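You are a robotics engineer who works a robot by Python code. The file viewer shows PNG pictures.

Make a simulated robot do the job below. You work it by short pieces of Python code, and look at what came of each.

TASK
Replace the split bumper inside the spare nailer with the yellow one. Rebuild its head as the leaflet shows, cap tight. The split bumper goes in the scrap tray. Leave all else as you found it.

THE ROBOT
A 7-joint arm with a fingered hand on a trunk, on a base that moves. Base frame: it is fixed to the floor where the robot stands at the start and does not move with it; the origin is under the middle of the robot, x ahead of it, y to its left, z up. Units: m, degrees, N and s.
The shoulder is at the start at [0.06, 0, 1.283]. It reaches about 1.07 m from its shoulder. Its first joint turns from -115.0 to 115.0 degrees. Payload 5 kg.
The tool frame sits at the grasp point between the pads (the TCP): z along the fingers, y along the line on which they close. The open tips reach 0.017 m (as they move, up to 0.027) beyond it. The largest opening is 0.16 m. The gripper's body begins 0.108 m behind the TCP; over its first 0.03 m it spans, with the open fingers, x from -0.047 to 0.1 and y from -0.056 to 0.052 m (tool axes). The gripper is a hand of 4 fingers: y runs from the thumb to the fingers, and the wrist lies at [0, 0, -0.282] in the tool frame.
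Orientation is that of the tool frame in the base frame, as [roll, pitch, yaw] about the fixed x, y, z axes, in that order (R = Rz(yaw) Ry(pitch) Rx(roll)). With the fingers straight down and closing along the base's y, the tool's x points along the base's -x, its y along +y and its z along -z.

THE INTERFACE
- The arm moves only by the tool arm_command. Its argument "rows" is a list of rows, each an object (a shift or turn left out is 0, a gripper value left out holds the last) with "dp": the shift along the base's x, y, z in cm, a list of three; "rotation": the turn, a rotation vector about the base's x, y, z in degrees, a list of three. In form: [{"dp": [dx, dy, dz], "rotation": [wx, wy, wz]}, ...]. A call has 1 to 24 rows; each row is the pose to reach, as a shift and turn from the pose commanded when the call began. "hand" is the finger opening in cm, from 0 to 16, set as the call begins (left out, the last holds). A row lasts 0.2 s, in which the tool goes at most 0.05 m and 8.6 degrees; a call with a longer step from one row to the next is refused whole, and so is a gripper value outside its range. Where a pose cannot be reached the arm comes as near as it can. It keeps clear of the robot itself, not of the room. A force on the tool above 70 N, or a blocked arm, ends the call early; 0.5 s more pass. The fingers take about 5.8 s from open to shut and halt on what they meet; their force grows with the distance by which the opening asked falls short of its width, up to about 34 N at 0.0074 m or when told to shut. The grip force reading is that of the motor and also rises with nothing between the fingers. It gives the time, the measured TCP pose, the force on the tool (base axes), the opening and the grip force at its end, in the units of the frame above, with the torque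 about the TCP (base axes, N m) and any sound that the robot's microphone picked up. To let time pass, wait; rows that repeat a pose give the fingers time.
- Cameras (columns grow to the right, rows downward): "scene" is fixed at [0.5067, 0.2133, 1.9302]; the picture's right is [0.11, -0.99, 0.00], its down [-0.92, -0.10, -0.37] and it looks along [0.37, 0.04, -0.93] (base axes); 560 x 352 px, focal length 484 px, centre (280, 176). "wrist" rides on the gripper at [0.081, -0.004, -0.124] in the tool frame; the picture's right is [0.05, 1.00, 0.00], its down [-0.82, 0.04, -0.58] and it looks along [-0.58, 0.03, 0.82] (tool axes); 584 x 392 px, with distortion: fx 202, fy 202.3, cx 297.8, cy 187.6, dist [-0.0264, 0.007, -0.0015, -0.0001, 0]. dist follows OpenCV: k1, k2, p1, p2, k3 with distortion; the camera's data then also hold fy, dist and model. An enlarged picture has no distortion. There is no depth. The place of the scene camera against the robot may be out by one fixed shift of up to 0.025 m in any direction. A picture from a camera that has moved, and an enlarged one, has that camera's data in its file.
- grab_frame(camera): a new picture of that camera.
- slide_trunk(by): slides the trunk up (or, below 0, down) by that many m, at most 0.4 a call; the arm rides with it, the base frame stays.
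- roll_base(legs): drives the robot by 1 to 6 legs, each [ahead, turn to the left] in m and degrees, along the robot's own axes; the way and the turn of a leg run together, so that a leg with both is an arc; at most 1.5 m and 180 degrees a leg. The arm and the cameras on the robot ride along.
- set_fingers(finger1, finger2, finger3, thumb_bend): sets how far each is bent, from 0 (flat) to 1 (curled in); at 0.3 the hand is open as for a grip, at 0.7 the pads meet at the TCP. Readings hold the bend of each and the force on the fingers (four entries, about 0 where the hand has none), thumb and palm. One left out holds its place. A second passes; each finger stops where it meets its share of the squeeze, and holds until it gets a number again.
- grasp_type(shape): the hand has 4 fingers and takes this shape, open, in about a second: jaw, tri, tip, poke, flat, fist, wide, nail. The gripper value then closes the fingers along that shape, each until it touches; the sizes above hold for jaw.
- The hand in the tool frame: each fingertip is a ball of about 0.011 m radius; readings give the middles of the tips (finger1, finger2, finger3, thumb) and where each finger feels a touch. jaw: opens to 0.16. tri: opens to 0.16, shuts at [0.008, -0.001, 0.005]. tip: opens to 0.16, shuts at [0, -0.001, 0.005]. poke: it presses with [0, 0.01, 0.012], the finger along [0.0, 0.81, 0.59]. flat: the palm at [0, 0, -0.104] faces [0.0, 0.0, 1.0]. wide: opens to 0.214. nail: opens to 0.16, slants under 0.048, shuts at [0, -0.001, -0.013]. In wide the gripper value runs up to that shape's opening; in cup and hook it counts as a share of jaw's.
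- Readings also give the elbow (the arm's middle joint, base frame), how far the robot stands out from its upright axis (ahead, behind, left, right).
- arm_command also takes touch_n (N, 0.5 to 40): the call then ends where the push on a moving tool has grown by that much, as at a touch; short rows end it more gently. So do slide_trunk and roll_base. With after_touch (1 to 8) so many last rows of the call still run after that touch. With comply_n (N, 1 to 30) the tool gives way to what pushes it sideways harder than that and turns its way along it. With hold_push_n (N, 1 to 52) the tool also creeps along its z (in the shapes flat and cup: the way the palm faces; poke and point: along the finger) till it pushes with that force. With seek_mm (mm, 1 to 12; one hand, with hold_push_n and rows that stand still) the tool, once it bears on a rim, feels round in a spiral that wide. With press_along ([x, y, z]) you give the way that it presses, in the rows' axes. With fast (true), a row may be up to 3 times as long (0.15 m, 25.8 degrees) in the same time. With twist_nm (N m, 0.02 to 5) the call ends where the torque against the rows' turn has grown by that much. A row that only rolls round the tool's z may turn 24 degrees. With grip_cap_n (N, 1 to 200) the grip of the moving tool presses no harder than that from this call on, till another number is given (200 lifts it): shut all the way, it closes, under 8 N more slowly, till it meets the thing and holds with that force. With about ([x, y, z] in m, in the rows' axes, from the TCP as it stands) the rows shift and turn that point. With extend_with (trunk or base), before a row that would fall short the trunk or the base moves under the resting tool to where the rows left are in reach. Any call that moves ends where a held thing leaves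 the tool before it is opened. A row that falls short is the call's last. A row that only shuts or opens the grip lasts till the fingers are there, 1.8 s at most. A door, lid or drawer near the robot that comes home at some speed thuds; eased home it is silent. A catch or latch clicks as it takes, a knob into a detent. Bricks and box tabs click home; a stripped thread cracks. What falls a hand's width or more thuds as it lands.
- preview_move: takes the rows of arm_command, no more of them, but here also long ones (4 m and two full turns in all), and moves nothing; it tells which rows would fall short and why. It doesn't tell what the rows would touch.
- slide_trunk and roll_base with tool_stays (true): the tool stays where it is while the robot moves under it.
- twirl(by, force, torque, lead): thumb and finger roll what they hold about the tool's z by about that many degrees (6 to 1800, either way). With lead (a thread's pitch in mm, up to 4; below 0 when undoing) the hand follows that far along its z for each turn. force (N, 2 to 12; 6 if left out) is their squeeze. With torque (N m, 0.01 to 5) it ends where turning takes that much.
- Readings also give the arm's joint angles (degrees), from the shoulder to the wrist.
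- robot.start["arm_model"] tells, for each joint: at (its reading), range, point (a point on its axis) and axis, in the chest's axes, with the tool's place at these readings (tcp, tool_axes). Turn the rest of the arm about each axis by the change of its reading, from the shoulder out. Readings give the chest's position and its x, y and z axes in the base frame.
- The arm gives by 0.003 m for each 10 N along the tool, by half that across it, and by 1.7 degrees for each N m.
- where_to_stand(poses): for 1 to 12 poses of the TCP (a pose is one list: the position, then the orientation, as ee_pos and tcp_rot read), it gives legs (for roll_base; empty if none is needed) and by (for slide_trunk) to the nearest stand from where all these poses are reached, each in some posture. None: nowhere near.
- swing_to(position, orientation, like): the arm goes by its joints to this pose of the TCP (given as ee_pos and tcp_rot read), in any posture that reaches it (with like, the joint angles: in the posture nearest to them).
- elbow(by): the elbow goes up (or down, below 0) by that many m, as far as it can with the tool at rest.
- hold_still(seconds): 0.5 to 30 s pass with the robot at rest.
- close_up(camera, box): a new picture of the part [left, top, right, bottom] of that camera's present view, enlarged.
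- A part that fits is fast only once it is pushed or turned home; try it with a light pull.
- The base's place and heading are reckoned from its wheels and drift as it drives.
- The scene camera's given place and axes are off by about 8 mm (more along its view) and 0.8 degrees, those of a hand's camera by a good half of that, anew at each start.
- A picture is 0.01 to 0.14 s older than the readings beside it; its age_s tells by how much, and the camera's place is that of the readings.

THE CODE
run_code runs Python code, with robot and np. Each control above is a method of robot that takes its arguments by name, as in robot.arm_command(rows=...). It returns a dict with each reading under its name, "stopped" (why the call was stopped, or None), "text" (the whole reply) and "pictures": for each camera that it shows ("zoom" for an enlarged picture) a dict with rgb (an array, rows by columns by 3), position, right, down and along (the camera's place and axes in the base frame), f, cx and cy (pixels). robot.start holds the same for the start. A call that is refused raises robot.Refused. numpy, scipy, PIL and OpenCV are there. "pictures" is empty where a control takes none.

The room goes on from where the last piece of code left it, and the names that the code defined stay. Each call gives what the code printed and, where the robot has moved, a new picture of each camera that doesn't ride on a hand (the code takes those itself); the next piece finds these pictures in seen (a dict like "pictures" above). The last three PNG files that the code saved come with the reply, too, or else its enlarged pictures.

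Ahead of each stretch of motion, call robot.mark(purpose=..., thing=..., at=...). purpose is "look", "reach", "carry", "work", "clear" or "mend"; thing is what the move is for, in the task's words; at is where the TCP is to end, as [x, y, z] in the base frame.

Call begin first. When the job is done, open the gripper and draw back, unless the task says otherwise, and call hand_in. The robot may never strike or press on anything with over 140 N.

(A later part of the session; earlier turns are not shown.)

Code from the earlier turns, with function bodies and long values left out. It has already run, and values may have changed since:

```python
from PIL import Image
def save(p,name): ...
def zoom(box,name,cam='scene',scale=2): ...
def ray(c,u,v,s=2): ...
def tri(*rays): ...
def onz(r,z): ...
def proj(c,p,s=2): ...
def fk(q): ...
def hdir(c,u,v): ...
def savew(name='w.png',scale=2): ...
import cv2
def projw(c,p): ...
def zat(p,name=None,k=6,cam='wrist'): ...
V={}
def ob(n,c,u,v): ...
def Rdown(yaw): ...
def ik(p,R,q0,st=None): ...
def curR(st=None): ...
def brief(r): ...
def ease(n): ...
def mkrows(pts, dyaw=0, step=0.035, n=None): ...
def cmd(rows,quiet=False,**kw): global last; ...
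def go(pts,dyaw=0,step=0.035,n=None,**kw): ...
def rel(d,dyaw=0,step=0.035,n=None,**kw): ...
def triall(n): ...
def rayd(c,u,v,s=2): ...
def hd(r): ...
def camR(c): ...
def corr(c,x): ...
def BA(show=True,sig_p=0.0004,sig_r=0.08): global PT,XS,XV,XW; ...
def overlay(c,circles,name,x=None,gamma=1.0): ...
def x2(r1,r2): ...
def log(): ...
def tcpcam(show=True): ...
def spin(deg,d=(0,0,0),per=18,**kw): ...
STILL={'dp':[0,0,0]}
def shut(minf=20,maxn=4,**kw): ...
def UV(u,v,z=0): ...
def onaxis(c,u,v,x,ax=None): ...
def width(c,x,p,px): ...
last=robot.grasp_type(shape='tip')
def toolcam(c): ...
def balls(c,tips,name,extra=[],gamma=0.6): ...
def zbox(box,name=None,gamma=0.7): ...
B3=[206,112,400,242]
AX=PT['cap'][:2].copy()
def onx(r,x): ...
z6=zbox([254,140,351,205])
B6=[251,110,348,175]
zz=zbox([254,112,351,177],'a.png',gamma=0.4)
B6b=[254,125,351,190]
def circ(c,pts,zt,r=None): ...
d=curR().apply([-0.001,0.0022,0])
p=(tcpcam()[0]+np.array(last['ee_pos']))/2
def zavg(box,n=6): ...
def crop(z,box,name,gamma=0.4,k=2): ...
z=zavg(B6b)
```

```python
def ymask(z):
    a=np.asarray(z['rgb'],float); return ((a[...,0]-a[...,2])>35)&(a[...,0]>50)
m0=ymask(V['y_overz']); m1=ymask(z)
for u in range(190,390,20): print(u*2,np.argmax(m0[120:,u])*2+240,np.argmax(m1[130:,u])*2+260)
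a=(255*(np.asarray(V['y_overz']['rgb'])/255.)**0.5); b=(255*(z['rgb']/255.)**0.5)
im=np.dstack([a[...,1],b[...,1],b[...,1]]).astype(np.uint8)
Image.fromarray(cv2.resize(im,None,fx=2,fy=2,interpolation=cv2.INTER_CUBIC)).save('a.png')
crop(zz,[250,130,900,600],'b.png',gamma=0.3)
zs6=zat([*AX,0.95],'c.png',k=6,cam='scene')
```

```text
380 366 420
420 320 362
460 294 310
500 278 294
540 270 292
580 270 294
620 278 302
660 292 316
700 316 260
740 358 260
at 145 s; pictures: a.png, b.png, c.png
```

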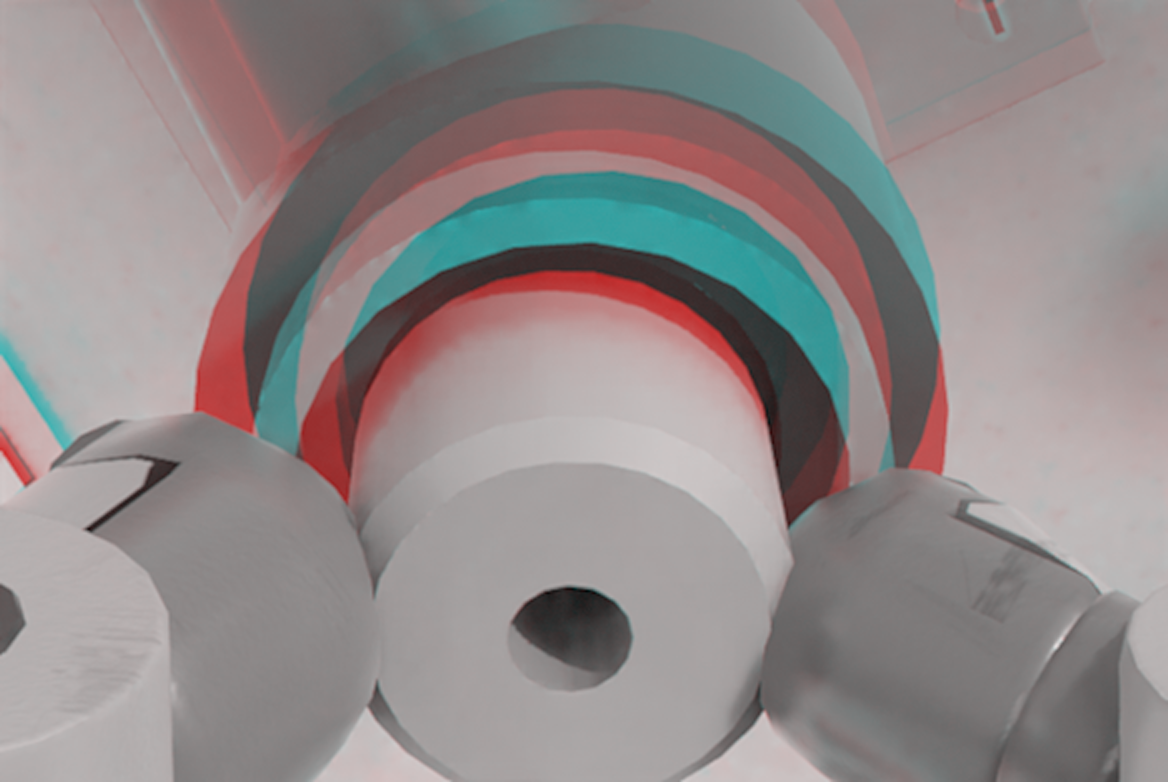

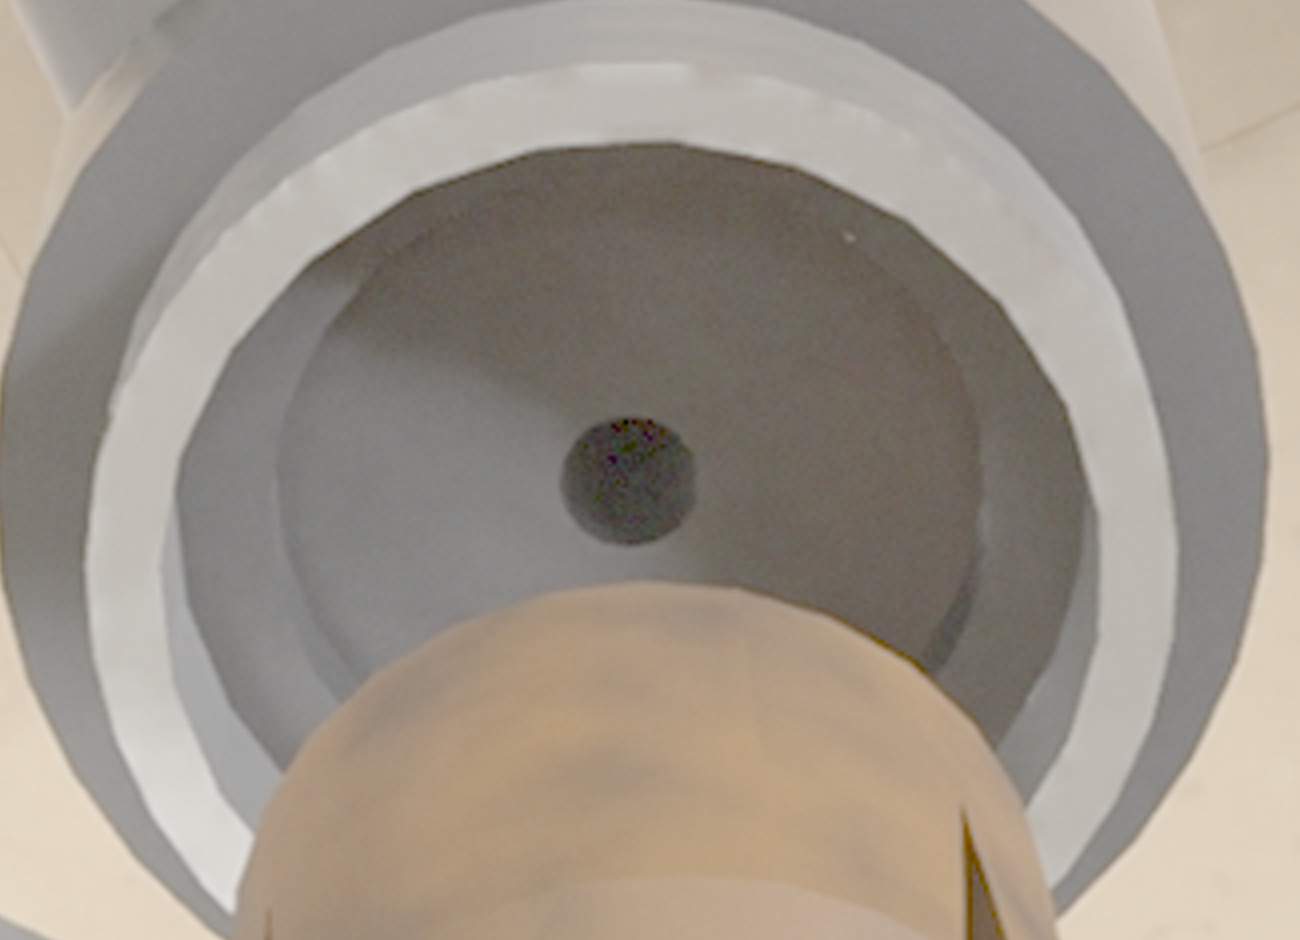

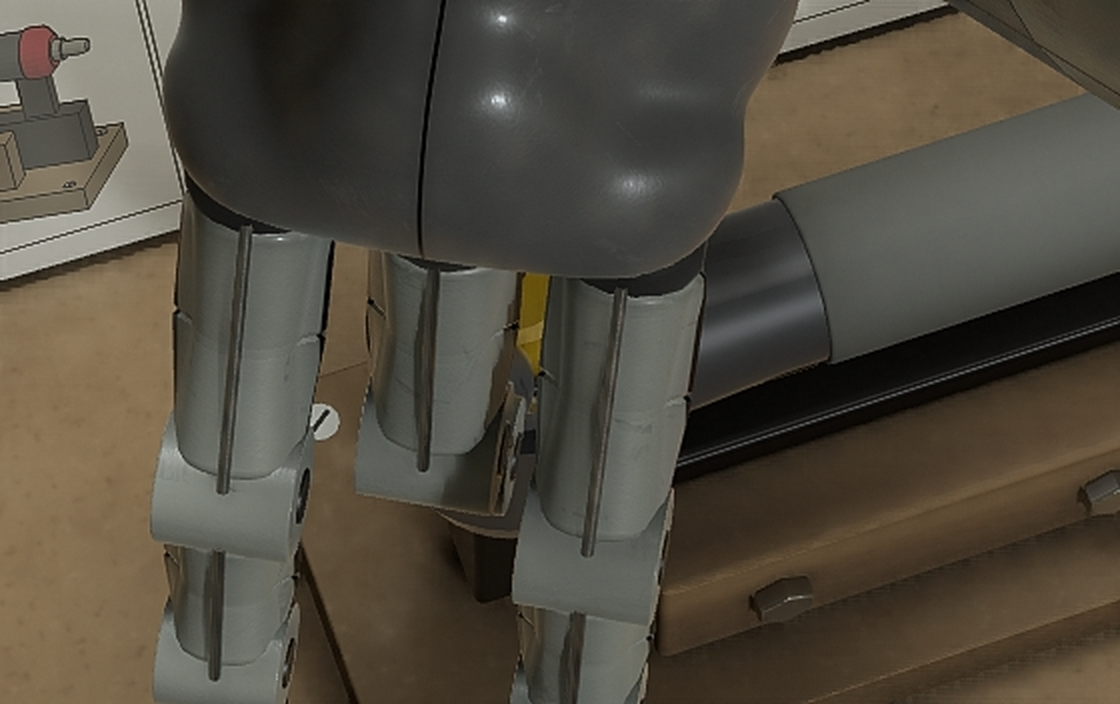

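```python
for zl in (0.941,0.939,0.937,0.935):
    print(zl,'ledge out',circ(zz,[(340,380),(345,430),(375,495),(792,390),(780,455),(750,505)],0.9998-zl),'pocket',circ(zz,[(389,365),(400,445),(422,480),(742,365),(736,435),(717,470),(435,262),(675,248)],0.9998-zl))
    print('   now',circ(z,[(380,365),(430,293),(695,287),(762,360),(780,415)],0.963-zl))
print('neck in',circ(zz,[(331,430),(799,430),(580,201),(375,296),(750,280)],0.9998-0.9437))
print('floor hole',[ (zl,circ(zz,[(531,370),(598,370),(564,338),(564,403)],0.9998-zl)) for zl in (0.932,0.934)])
```

```text
0.941 ledge out (array([ 0.0026, -0.0005,  0.0588]), 0.0184, np.float64(0.0001)) pocket (array([ 0.003 , -0.0006,  0.0588]), 0.0145, np.float64(0.00022))
   now (array([ 0.0031, -0.0006,  0.022 ]), 0.01437, np.float64(0.00025))
0.939 ledge out (array([ 0.0017, -0.0004,  0.0608]), 0.0186, np.float64(0.0001)) pocket (array([ 0.0022, -0.0006,  0.0608]), 0.01466, np.float64(0.00022))
   now (array([ 0.002 , -0.0005,  0.024 ]), 0.01456, np.float64(0.00025))
0.937 ledge out (array([ 0.0008, -0.0004,  0.0628]), 0.0188, np.float64(0.0001)) pocket (array([ 0.0013, -0.0005,  0.0628]), 0.01482, np.float64(0.00023))
   now (array([ 0.001 , -0.0004,  0.026 ]), 0.01476, np.float64(0.00026))
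0.935 ledge out (array([-0.    , -0.0003,  0.0648]), 0.019, np.float64(0.00011)) pocket (array([ 0.0005, -0.0004,  0.0648]), 0.01497, np.float64(0.00023))
   now (array([-0.0001, -0.0003,  0.028 ]), 0.01495, np.float64(0.00026))
neck in (array([ 0.0004, -0.0004,  0.0561]), 0.01893, np.float64(0.00012))
floor hole [(0.932, (array([ 0.0007, -0.0005,  0.0678]), 0.00288, np.float64(4e-05))), (0.934, (array([ 0.0015, -0.0006,  0.0658]), 0.00285, np.float64(4e-05)))]
at 145 s; pictures: none, as the robot has not moved
```

```python
y=V['y_overz']
pts=[(380,366),(420,320),(460,294),(500,278),(540,270),(580,270),(620,278),(660,292),(700,316),(740,358)]
for zt in (0.026,0.027,0.028): print(circ(y,pts,zt))
tc=corr(toolcam(y),XW)
for zt in (0.002,0.003,0.004,0.005): print(circ(y,[(508,639),(633,637),(571,587),(571,691)],zt),circ(y,[(575,463),(430,510),(720,510),(770,600),(378,590)],zt))
for zt in (0.006,0.008,0.010): print('y0',circ(V['y0'],[(483,373),(705,373),(594,275),(594,464)],zt))
```

```text
(array([-0.0006, -0.001 ,  0.026 ]), 0.01471, np.float64(8e-05))
(array([-0.0011, -0.0009,  0.027 ]), 0.01481, np.float64(8e-05))
(array([-0.0016, -0.0009,  0.028 ]), 0.01491, np.float64(8e-05))
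(array([-0.0001, -0.0006,  0.002 ]), 0.0039, np.float64(3e-05)) (array([-0.    , -0.0004,  0.002 ]), 0.01263, np.float64(0.00017))
(array([-0.0007, -0.0005,  0.003 ]), 0.00393, np.float64(3e-05)) (array([-0.0006, -0.0004,  0.003 ]), 0.01273, np.float64(0.00017))
(array([-0.0014, -0.0005,  0.004 ]), 0.00396, np.float64(3e-05)) (array([-0.0013, -0.0003,  0.004 ]), 0.01283, np.float64(0.00017))
(array([-0.002 , -0.0004,  0.005 ]), 0.00399, np.float64(3e-05)) (array([-0.0019, -0.0003,  0.005 ]), 0.01292, np.float64(0.00017))
y0 (array([0.0011, 0.002 , 0.006 ]), 0.0142, np.float64(4e-05))
y0 (array([-0.0001,  0.0021,  0.008 ]), 0.01441, np.float64(4e-05))
y0 (array([-0.0013,  0.0023,  0.01  ]), 0.01463, np.float64(4e-05))
at 145 s; pictures: none, as the robot has not moved
```

```python
d=curR().apply([0.0011,0.0003,0]); print(d)
rel([d[0],d[1],0.0003],n=2,quiet=True)
z=zavg(B6b,3); overlay(z,[],'a.png',gamma=0.45)
rel([0,0,-0.005],n=5,touch_n=2)
p=(tcpcam()[0]+np.array(last['ee_pos']))/2; print(p)
z=zavg(B6b,3); overlay(z,[],'b.png',gamma=0.45)
```

```text
[-0.0004 -0.0011  0.    ]
stopped: stopped in row 2: the force on the tool changed by as much as was asked; the commanded pose now lies on the row's line, as far along as the tool got
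{'clock': 146.5, 'ee_pos': [0.9204, 0.2509, 0.9626], 'tcp_rot': [179.9, -0.3, -94.6], 'ft_force': [-0.4, -0.1, 1.1], 'torque': [0.0, 0.04, 0.05], 'opening': 0.0246, 'grip_force': 9.5, 'shape': 'tip', 'finger forces': [0.0, 9.8, 0.0, 0.1, 8.9, 0.0], 'fingertips': [[0.0302, 0.0955, 0.0045], [0.0002, 0.0206, 0.0054], [-0.0297, 0.0948, 0.0038], [0.0001, -0.0247, 0.005]], 'joint angles': [45.9, 54.8, 38.8, 92.2, -58.4, 57.2, -151.5], 'elbow': [0.6578, 0.0784, 1.4815]}
  >> touch: [-, [0.0001, 0.014, 0.0066], -, [-0.0002, -0.0154, 0.0037]]
  >> joints allow a turn about the tool's z of: [360.0, -20.0]
  >> stopped in row 2: the force on the tool changed by as much as was asked; the commanded pose now lies on the row's line, as far along as the tool got
tcp by camera [0.92   0.2513 0.9629] [179.92  -0.29 -94.64]
[0.9202 0.2511 0.9628]
at 146 s; pictures: scene, a.png, b.png
```

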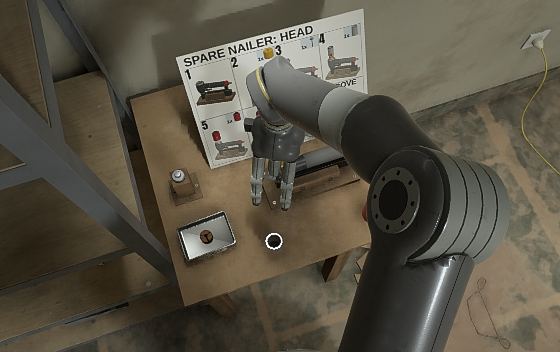

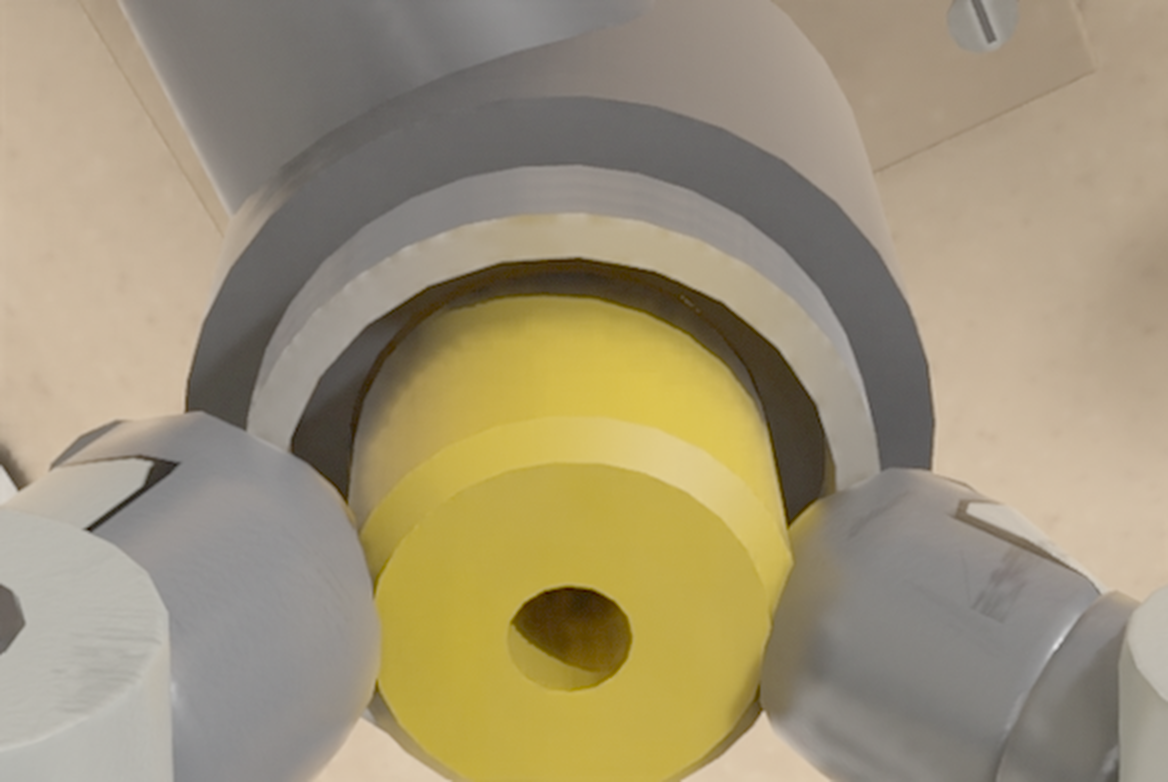

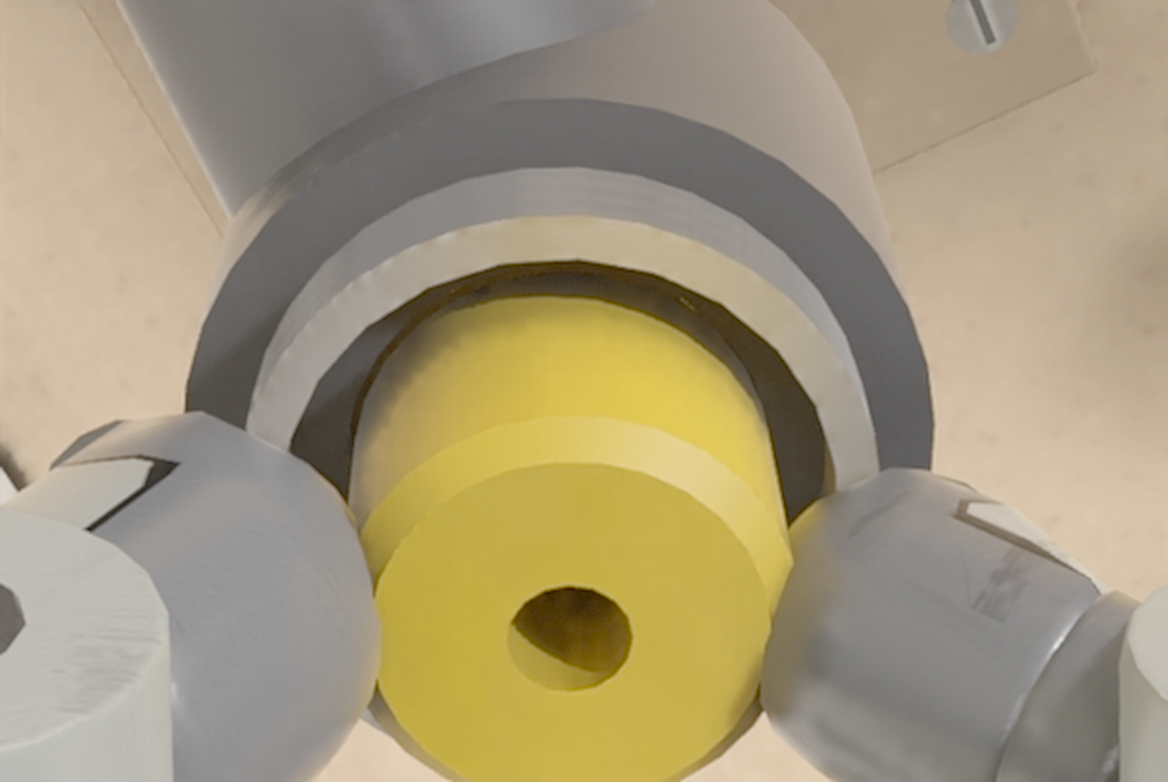

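```python
robot.mark(purpose='clear',thing='yellow bumper',at=[float(AX[0]),float(AX[1]),0.963])
cmd([STILL],hand=3.8)
p=(tcpcam()[0]+np.array(last['ee_pos']))/2; print(p)
z=zavg(B6b,3); overlay(z,[],'b.png',gamma=0.45); V['y_in']=z
V['y_in3']=zbox(B3,'a.png')
zp=zat(PT['hole']+[0,0,0.01],'c.png',k=6,cam='scene')
```

```text
stopped: None
{'clock': 148.0, 'ee_pos': [0.9205, 0.2509, 0.9625], 'tcp_rot': [179.9, -0.3, -94.6], 'ft_force': [1.2, 0.5, 0.3], 'torque': [0.0, -0.02, 0.02], 'opening': 0.0371, 'grip_force': 0.2, 'shape': 'tip', 'finger forces': [0.0, 0.1, 0.0, 0.0, 0.0, 0.0], 'fingertips': [[0.03, 0.1242, -0.0152], [0.0004, 0.029, 0.0073], [-0.0298, 0.1243, -0.0159], [0.0002, -0.0311, 0.0042]], 'joint angles': [45.9, 54.8, 38.8, 92.3, -58.4, 57.1, -151.5], 'elbow': [0.6578, 0.0784, 1.4815]}
  >> mean force: [0.18, 0.45, 0.38]
  >> joints allow a turn about the tool's z of: [360.0, -20.0]
tcp by camera [0.9201 0.2513 0.9628] [179.96  -0.29 -94.64]
[0.9203 0.2511 0.9627]
at 148 s; pictures: scene, b.png, a.png, c.png
```

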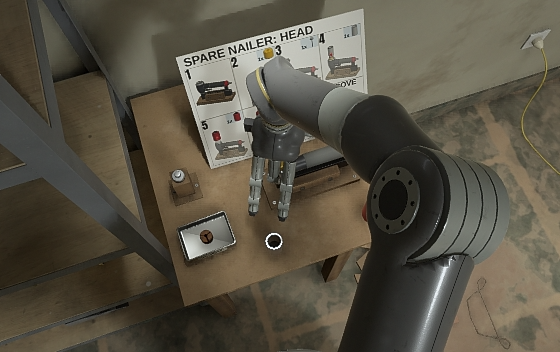

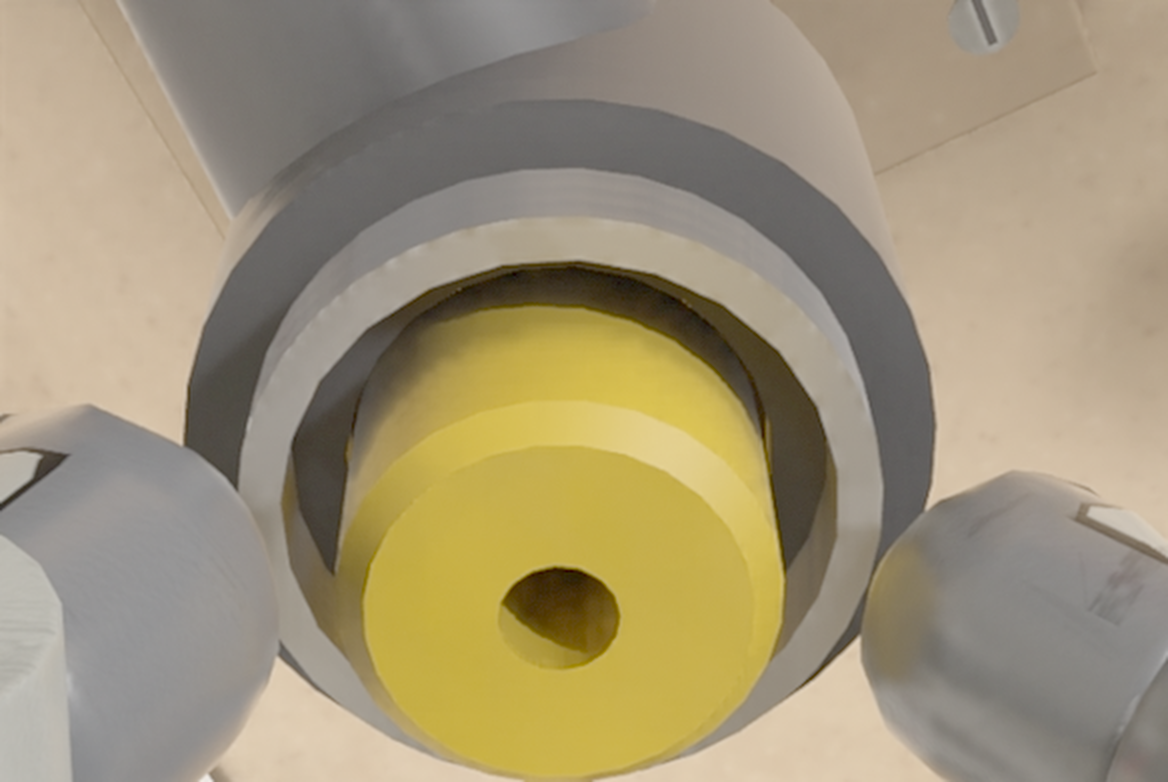

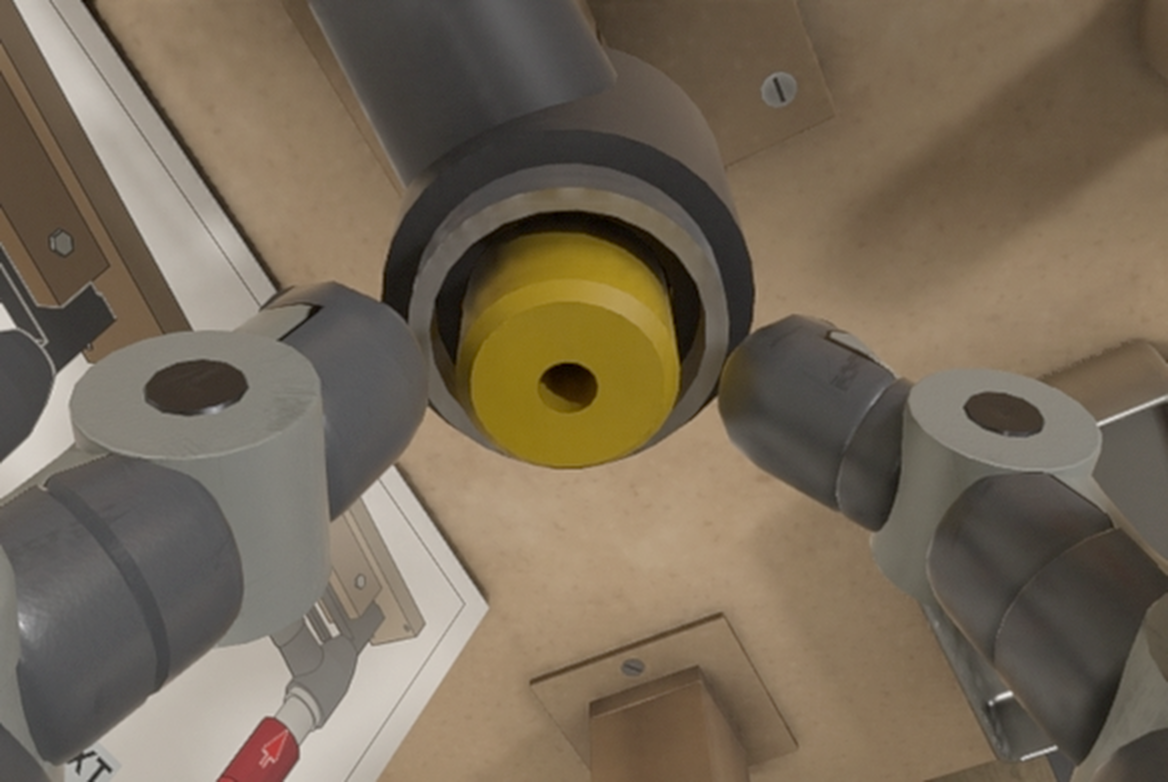

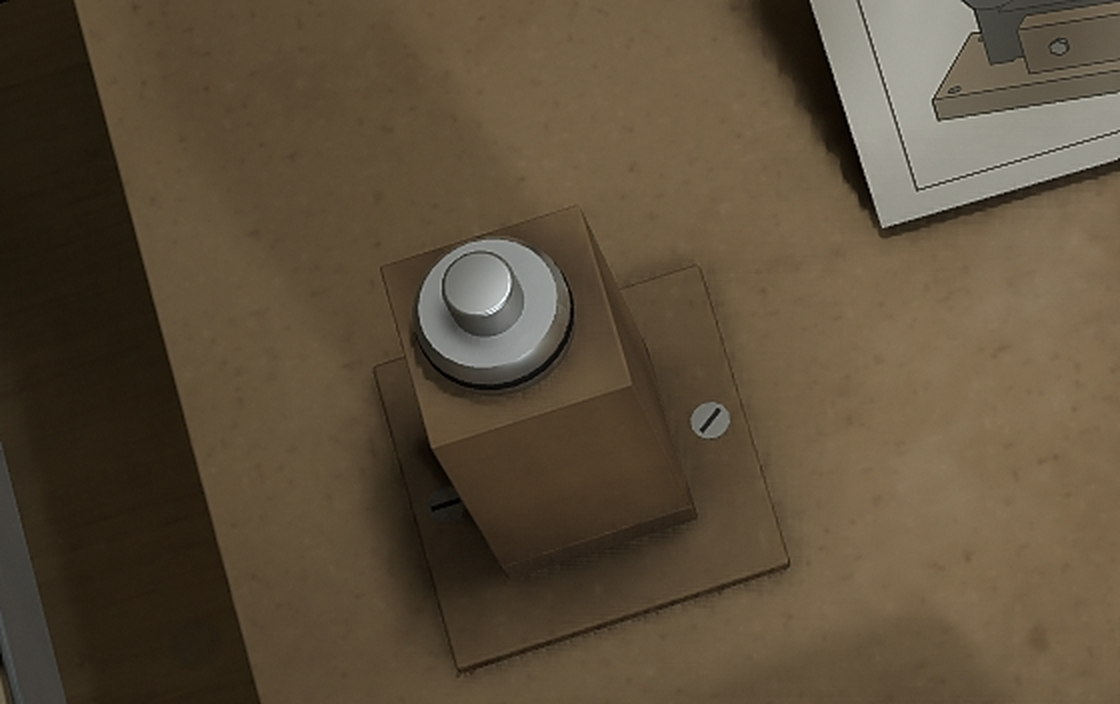

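```python
z=V['y_in']
nk=circ(z,[(239,485),(883,500),(562,217),(365,280),(760,280),(285,625),(835,625)],0.9627-0.9437); print('neck',nk)
for zt in (0.005,0.006,0.007,0.008): print(zt,circ(z,[(499,618),(621,616),(560,567),(560,669)],zt),circ(z,[(560,446),(364,615),(420,497),(700,495),(757,615),(560,777)],zt))
o=V['b0z']; print('old neck',circ(o,[(245,400),(864,400),(555,127),(555,672),(340,603)],0.0255))
for zt in (0.012,0.013,0.014): print(zt,circ(o,[(556,339),(366,505),(742,505),(430,385),(556,665)],zt))
print('piston by scene',onaxis(zp,477.5,283,XS,PT['hole'][:2]),onaxis(zp,487,303,XS,PT['hole'][:2]))
kb=tri(ray(corr(zp,XS),477.5,283),ray(corr(V['p_free'],XW),559.5,430)); print('knob',kb)
print('disc top',tri(ray(corr(zp,XS),487,303),ray(corr(V['p_free'],XW),559.5,387)))
```

```text
neck (array([-0.0008, -0.001 ,  0.019 ]), 0.02168, np.float64(0.00039))
0.005 (array([-0.0005, -0.0012,  0.005 ]), 0.00387, np.float64(3e-05)) (array([-0.0005, -0.0011,  0.005 ]), 0.01249, np.float64(6e-05))
0.006 (array([-0.0011, -0.0011,  0.006 ]), 0.0039, np.float64(3e-05)) (array([-0.0011, -0.0011,  0.006 ]), 0.01258, np.float64(6e-05))
0.007 (array([-0.0017, -0.0011,  0.007 ]), 0.00393, np.float64(3e-05)) (array([-0.0018, -0.0011,  0.007 ]), 0.01268, np.float64(6e-05))
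0.008 (array([-0.0023, -0.001 ,  0.008 ]), 0.00396, np.float64(3e-05)) (array([-0.0024, -0.001 ,  0.008 ]), 0.01277, np.float64(6e-05))
old neck (array([-0.0017, -0.0015,  0.0255]), 0.02194, np.float64(0.00023))
0.012 (array([-0.001 , -0.0015,  0.012 ]), 0.01246, np.float64(0.00015))
0.013 (array([-0.0016, -0.0015,  0.013 ]), 0.01255, np.float64(0.00016))
0.014 (array([-0.0022, -0.0014,  0.014 ]), 0.01264, np.float64(0.00016))
piston by scene (array([0.8916, 0.48  , 0.9022]), [0.0005, 0.0005]) (array([0.8915, 0.48  , 0.8924]), [0.0005, 0.0005])
knob (array([0.8911, 0.4801, 0.9021]), [0.0004, 0.0004])
disc top (array([0.8911, 0.4802, 0.892 ]), [0.0004, 0.0004])
at 148 s; pictures: none, as the robot has not moved
```

```python
HOLE=PT['hole'].copy()
Rb=Rdown(-66); tgt=np.array([0.8914,0.4799,0.905])-Rb.apply([0,-0.0017,0]); print(tgt)
robot.mark(purpose='reach',thing='piston with driver',at=[float(tgt[0]),float(tgt[1]),0.8955])
rows=mkrows(np.array([[p[0],p[1],1.0],[0.905,0.37,0.995],[tgt[0],tgt[1]-0.002,0.95],[tgt[0],tgt[1]-0.001,tgt[2]]])-p,dyaw=28.6,n=16)
print(robot.preview_move(rows=rows)['text'])
cmd(rows,hand=4.4)
p=(tcpcam()[0]+np.array(last['ee_pos']))/2; print(p)
V['p1']=zbox(B3,'a.png')
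V['p1z']=zbox([254,135,351,200],'b.png')
```

```text
[0.8898 0.4792 0.905 ]
every row is in reach
fingertips at the last pose, as now bent (base frame): [[0.788, 0.4, 0.92], [0.862, 0.466, 0.898], [0.763, 0.455, 0.92], [0.917, 0.49, 0.901]]
stopped: None
{'clock': 151.7, 'ee_pos': [0.8883, 0.4787, 0.904], 'tcp_rot': [179.9, -0.1, -66.4], 'ft_force': [-0.1, -0.5, 0.3], 'torque': [-0.03, -0.03, -0.04], 'opening': 0.0439, 'grip_force': 0.0, 'shape': 'tip', 'finger forces': [0.1, 0.0, 0.0, 0.0, 0.0, 0.0], 'fingertips': [[0.0305, 0.1219, -0.0126], [0.0001, 0.0328, 0.0069], [-0.03, 0.1247, -0.0153], [-0.0005, -0.0358, 0.004]], 'joint angles': [22.6, 66.9, 40.0, 78.7, -65.0, 61.1, -161.2], 'elbow': [0.695, 0.2151, 1.4061]}
  >> joints allow a turn about the tool's z of: [360.0, -10.0]
tcp by camera [0.8883 0.4777 0.9057] [179.88  -0.14 -66.32]
[0.8883 0.4782 0.9048]
at 152 s; pictures: scene, a.png, b.png
```

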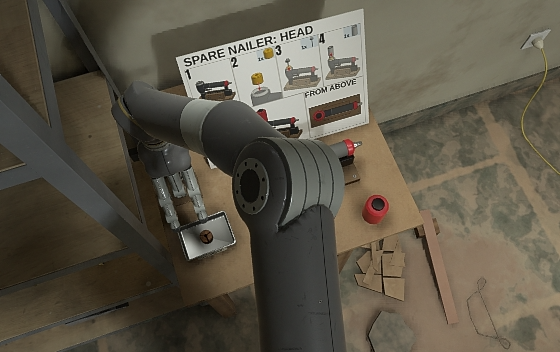

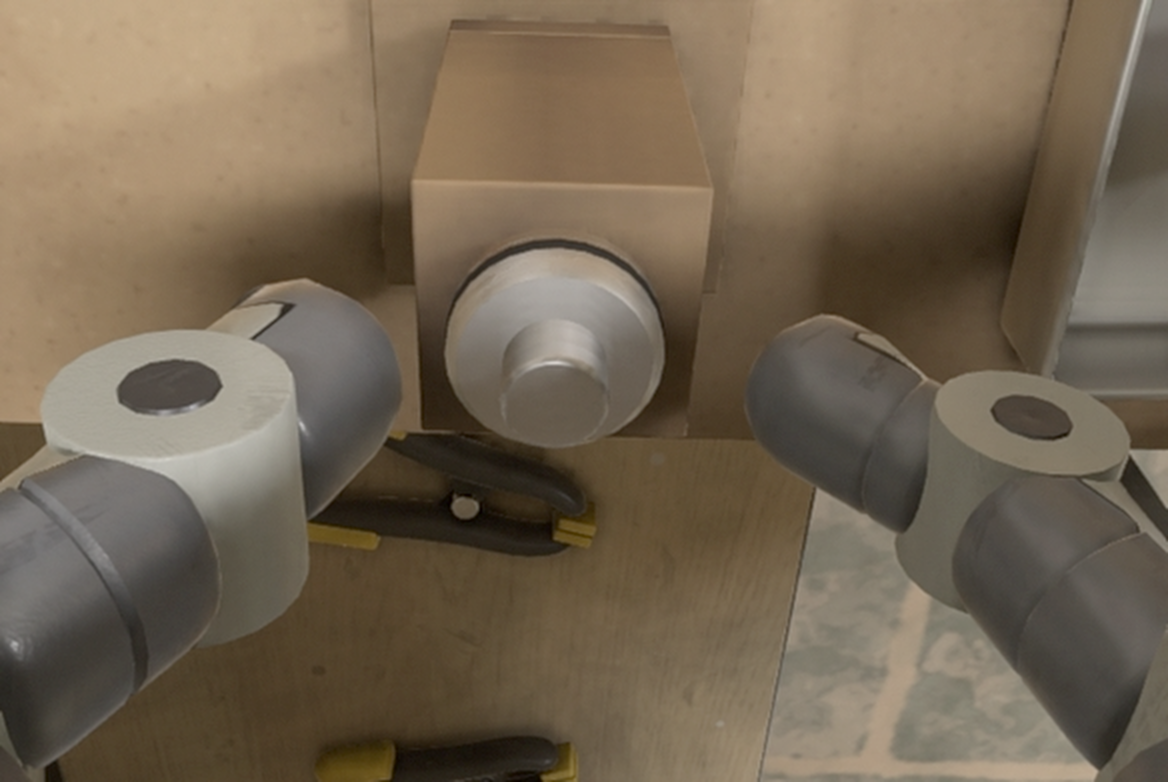

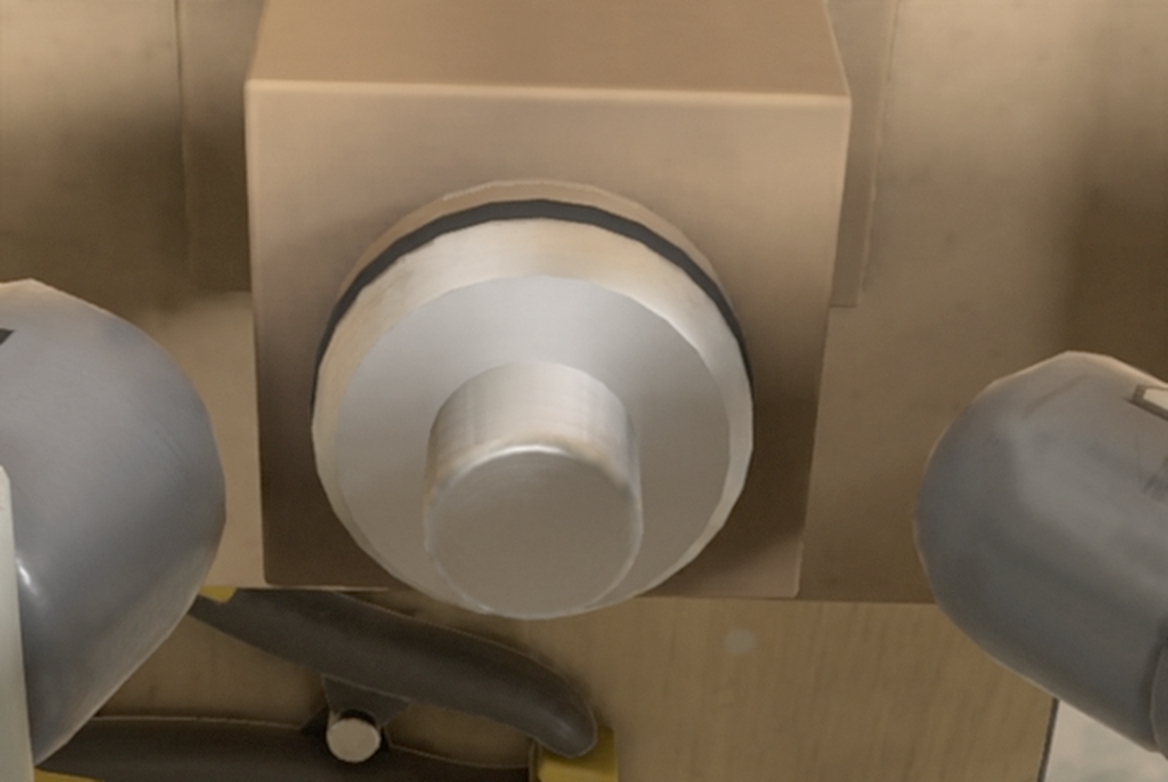

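```python
z=V['p1z']; tc=corr(toolcam(z),XW)
zb_=0.9048-0.8801
Cb=np.array([onz(ray(tc,*uv),zb_) for uv in [(246,83),(852,97),(799,598),(265,586)]]); print(Cb,Cb.mean(0))
for zt in (0.011,0.012,0.013,0.014): print(circ(z,[(536,275),(338,440),(730,445),(400,322),(670,325)],zt))
print('first grasp',[circ(z6,[(598,278),(380,460),(808,465),(450,330),(745,335)],zt) for zt in (-0.001,0)])
```

```text
[[ 0.0183 -0.0229  0.0247]
 [ 0.0194  0.0171  0.0247]
 [-0.0207  0.0181  0.0247]
 [-0.0217 -0.0221  0.0247]] [-0.0012 -0.0024  0.0247]
(array([-0.0007, -0.0029,  0.011 ]), 0.0129, np.float64(7e-05))
(array([-0.0013, -0.0029,  0.012 ]), 0.01299, np.float64(8e-05))
(array([-0.0019, -0.0028,  0.013 ]), 0.01308, np.float64(8e-05))
(array([-0.0025, -0.0028,  0.014 ]), 0.01318, np.float64(8e-05))
first grasp [(array([ 0.0012,  0.0008, -0.001 ]), 0.0131, np.float64(0.00016)), (array([0.0005, 0.0008, 0.    ]), 0.0132, np.float64(0.00016))]
at 152 s; pictures: none, as the robot has not moved
```

```python
d=curR().apply([-0.0014,-0.0005,0]); print(d)
rel([[d[0],d[1],-0.003],[d[0],d[1],-0.009]],n=4,hand=3.6,touch_n=1.5,quiet=True); print(last['stopped'])
p=(tcpcam()[0]+np.array(last['ee_pos']))/2; print(p,last['finger forces'],last['opening'])
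z=zbox([254,135,351,200],'b.png')
```

```text
[-0.0001  0.0015 -0.    ]
None
tcp by camera [0.888  0.4789 0.8961] [179.81  -0.11 -66.34]
[0.8885 0.4793 0.8954] [0.1, 0.0, 0.1, 0.0, 0.1, 0.0] 0.0369
at 153 s; pictures: scene, b.png
```

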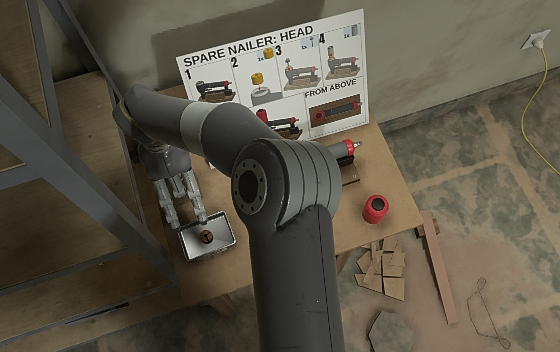

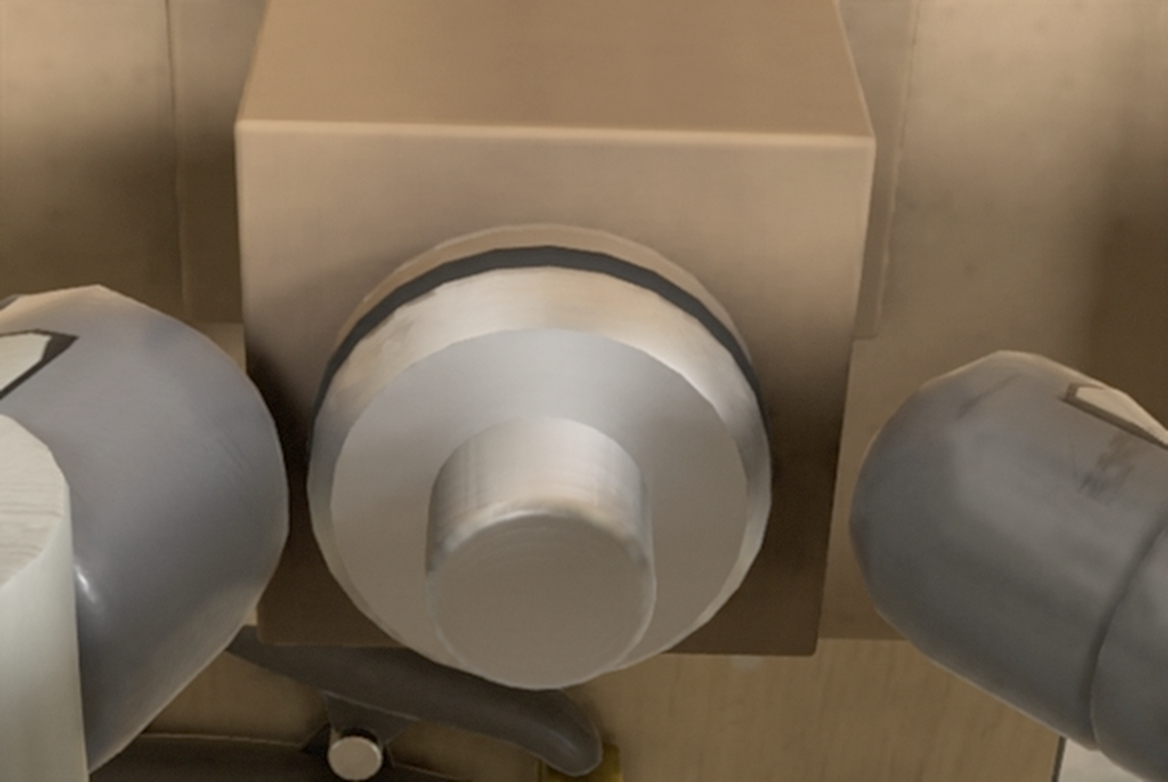

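```python
print(circ(z,[(540,328),(331,500),(747,505),(400,377),(685,380)],0.0037,None))
shut(minf=6,grip_cap_n=12)
PG2=(tcpcam()[0]+np.array(last['ee_pos']))/2
V['p2z']=zbox([254,135,351,200],'b.png')
```

```text
(array([-0.0009, -0.0025,  0.0037]), 0.01318, np.float64(0.00011))
   154.3 0.0267 11.8 [0.1, 10.1, 0.0, 0.0, 9.3, 0.1]
stopped: None
{'clock': 154.3, 'ee_pos': [0.889, 0.4797, 0.8949], 'tcp_rot': [179.9, -0.1, -66.4], 'ft_force': [0.2, -0.6, 0.8], 'torque': [0.0, -0.01, 0.01], 'opening': 0.0267, 'grip_force': 11.8, 'shape': 'tip', 'finger forces': [0.1, 10.1, 0.0, 0.0, 9.3, 0.1], 'fingertips': [[0.0294, 0.1129, -0.0046], [0.0, 0.0209, 0.0056], [-0.0303, 0.1128, -0.0051], [-0.0004, -0.0255, 0.0046]], 'joint angles': [22.2, 67.8, 39.6, 78.2, -65.1, 60.4, -160.7], 'elbow': [0.6961, 0.216, 1.402]}
  >> mean force: [-0.13, -0.04, 0.17]
  >> touch: [-, [0.0012, 0.0135, 0.0077], -, [-0.0005, -0.0172, 0.0069]]
  >> joints allow a turn about the tool's z of: [360.0, -10.0]
tcp by camera [0.8881 0.4789 0.8962] [179.85  -0.1  -66.34]
at 154 s; pictures: scene, b.png
```

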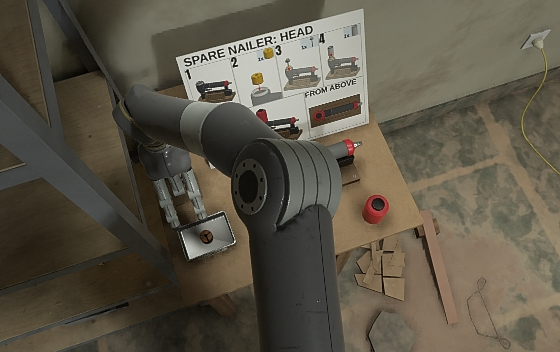

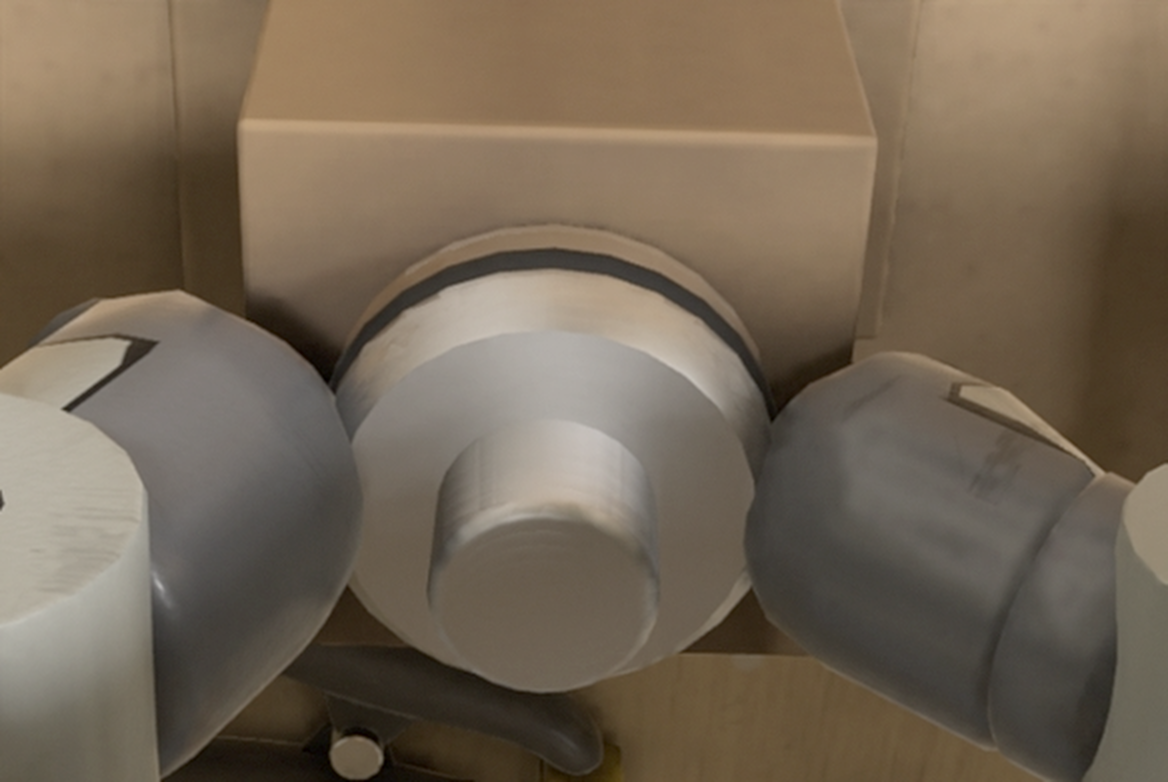

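```python
robot.mark(purpose='carry',thing='piston with driver',at=[float(AX[0]),float(AX[1]),0.972])
rel([0,0,0.045],n=8,touch_n=6)
p=(tcpcam()[0]+np.array(last['ee_pos']))/2; print(p)
V['p3z']=zbox([254,135,351,200],'b.png')
V['p3']=zbox(B6,'a.png')
```

```text
stopped: stopped in row 8: the held thing left the tool; the commanded pose is now the measured one
{'clock': 156.4, 'ee_pos': [0.8893, 0.4801, 0.9397], 'tcp_rot': [179.9, -0.1, -66.4], 'ft_force': [1.1, 0.8, -0.3], 'torque': [0.01, -0.03, -0.01], 'opening': 0.0129, 'grip_force': 0.0, 'shape': 'tip', 'finger forces': [0.1, 0.0, 0.0, 0.0, 0.0, 0.1], 'fingertips': [[0.0292, 0.1074, -0.0012], [0.0001, 0.0118, 0.005], [-0.0295, 0.1054, -0.0008], [0.0006, -0.0187, 0.0029]], 'joint angles': [23.0, 63.6, 40.9, 79.5, -63.5, 63.6, -162.8], 'elbow': [0.6887, 0.2116, 1.4304]}
  >> joints allow a turn about the tool's z of: [360.0, -10.0]
  >> stopped in row 8: the held thing left the tool; the commanded pose is now the measured one
tcp by camera [0.8889 0.4798 0.939 ] [179.86  -0.13 -66.41]
[0.8891 0.48   0.9394]
at 157 s; pictures: scene, b.png, a.png
```

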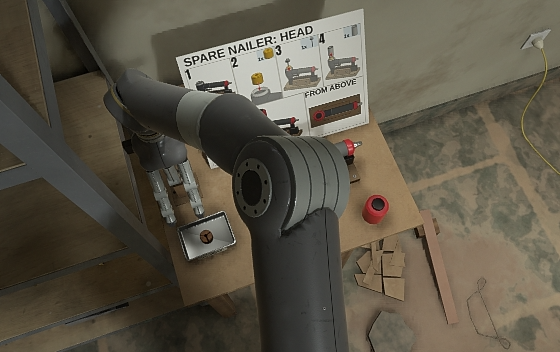

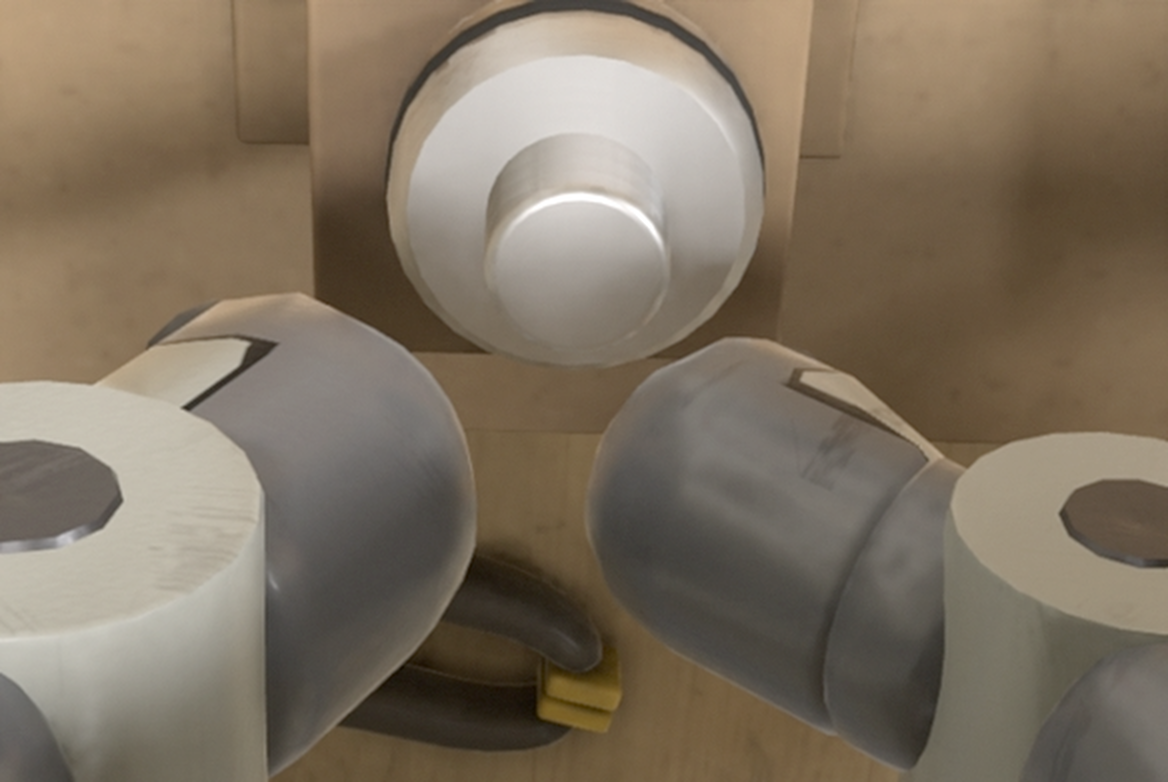

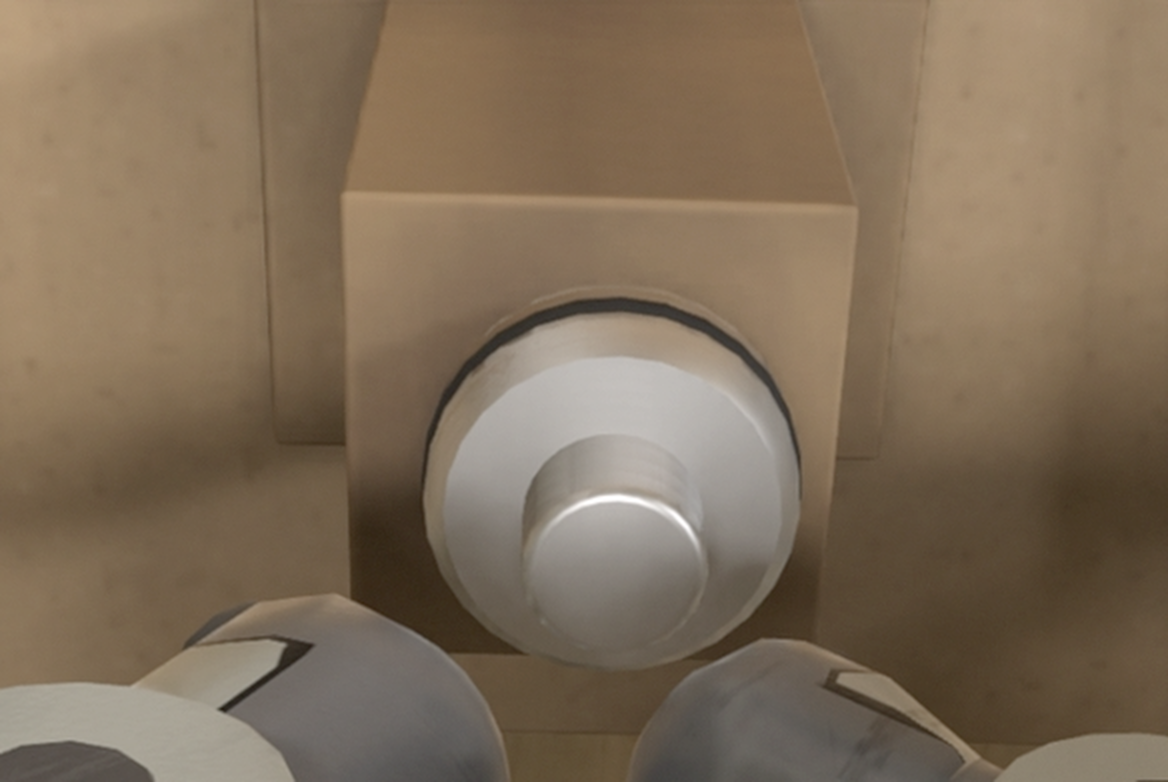

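```python
robot.mark(purpose='mend',thing='piston with driver',at=[0.889,0.479,0.881])
last=robot.grasp_type(shape='nail'); print(last['fingertips'])
for i in range(3):
    cmd([{'dp':[0,0,0]}],hand=3.6,quiet=True); print(last['clock'],last['opening'],last['fingertips'])
    if last['opening']<0.038: break
p=(tcpcam()[0]+np.array(last['ee_pos']))/2; print(p)
V['n0']=zbox(B3,'a.png')
V['n0z']=zbox([234,150,371,242],'b.png')
zp=zat(p,'c.png',k=6,cam='scene')
```

```text
[[0.0299, 0.1243, -0.0138], [0.0001, 0.0881, 0.0069], [-0.0302, 0.1249, -0.0135], [-0.0002, -0.088, 0.0059]]
160.7 0.0367 [[0.0301, 0.1253, -0.0147], [-0.0002, 0.028, -0.0117], [-0.0305, 0.1247, -0.0157], [-0.0011, -0.0315, -0.0145]]
tcp by camera [0.8888 0.4799 0.9392] [179.89  -0.13 -66.4 ]
[0.8891 0.4801 0.9394]
at 161 s; pictures: scene, a.png, b.png, c.png
```

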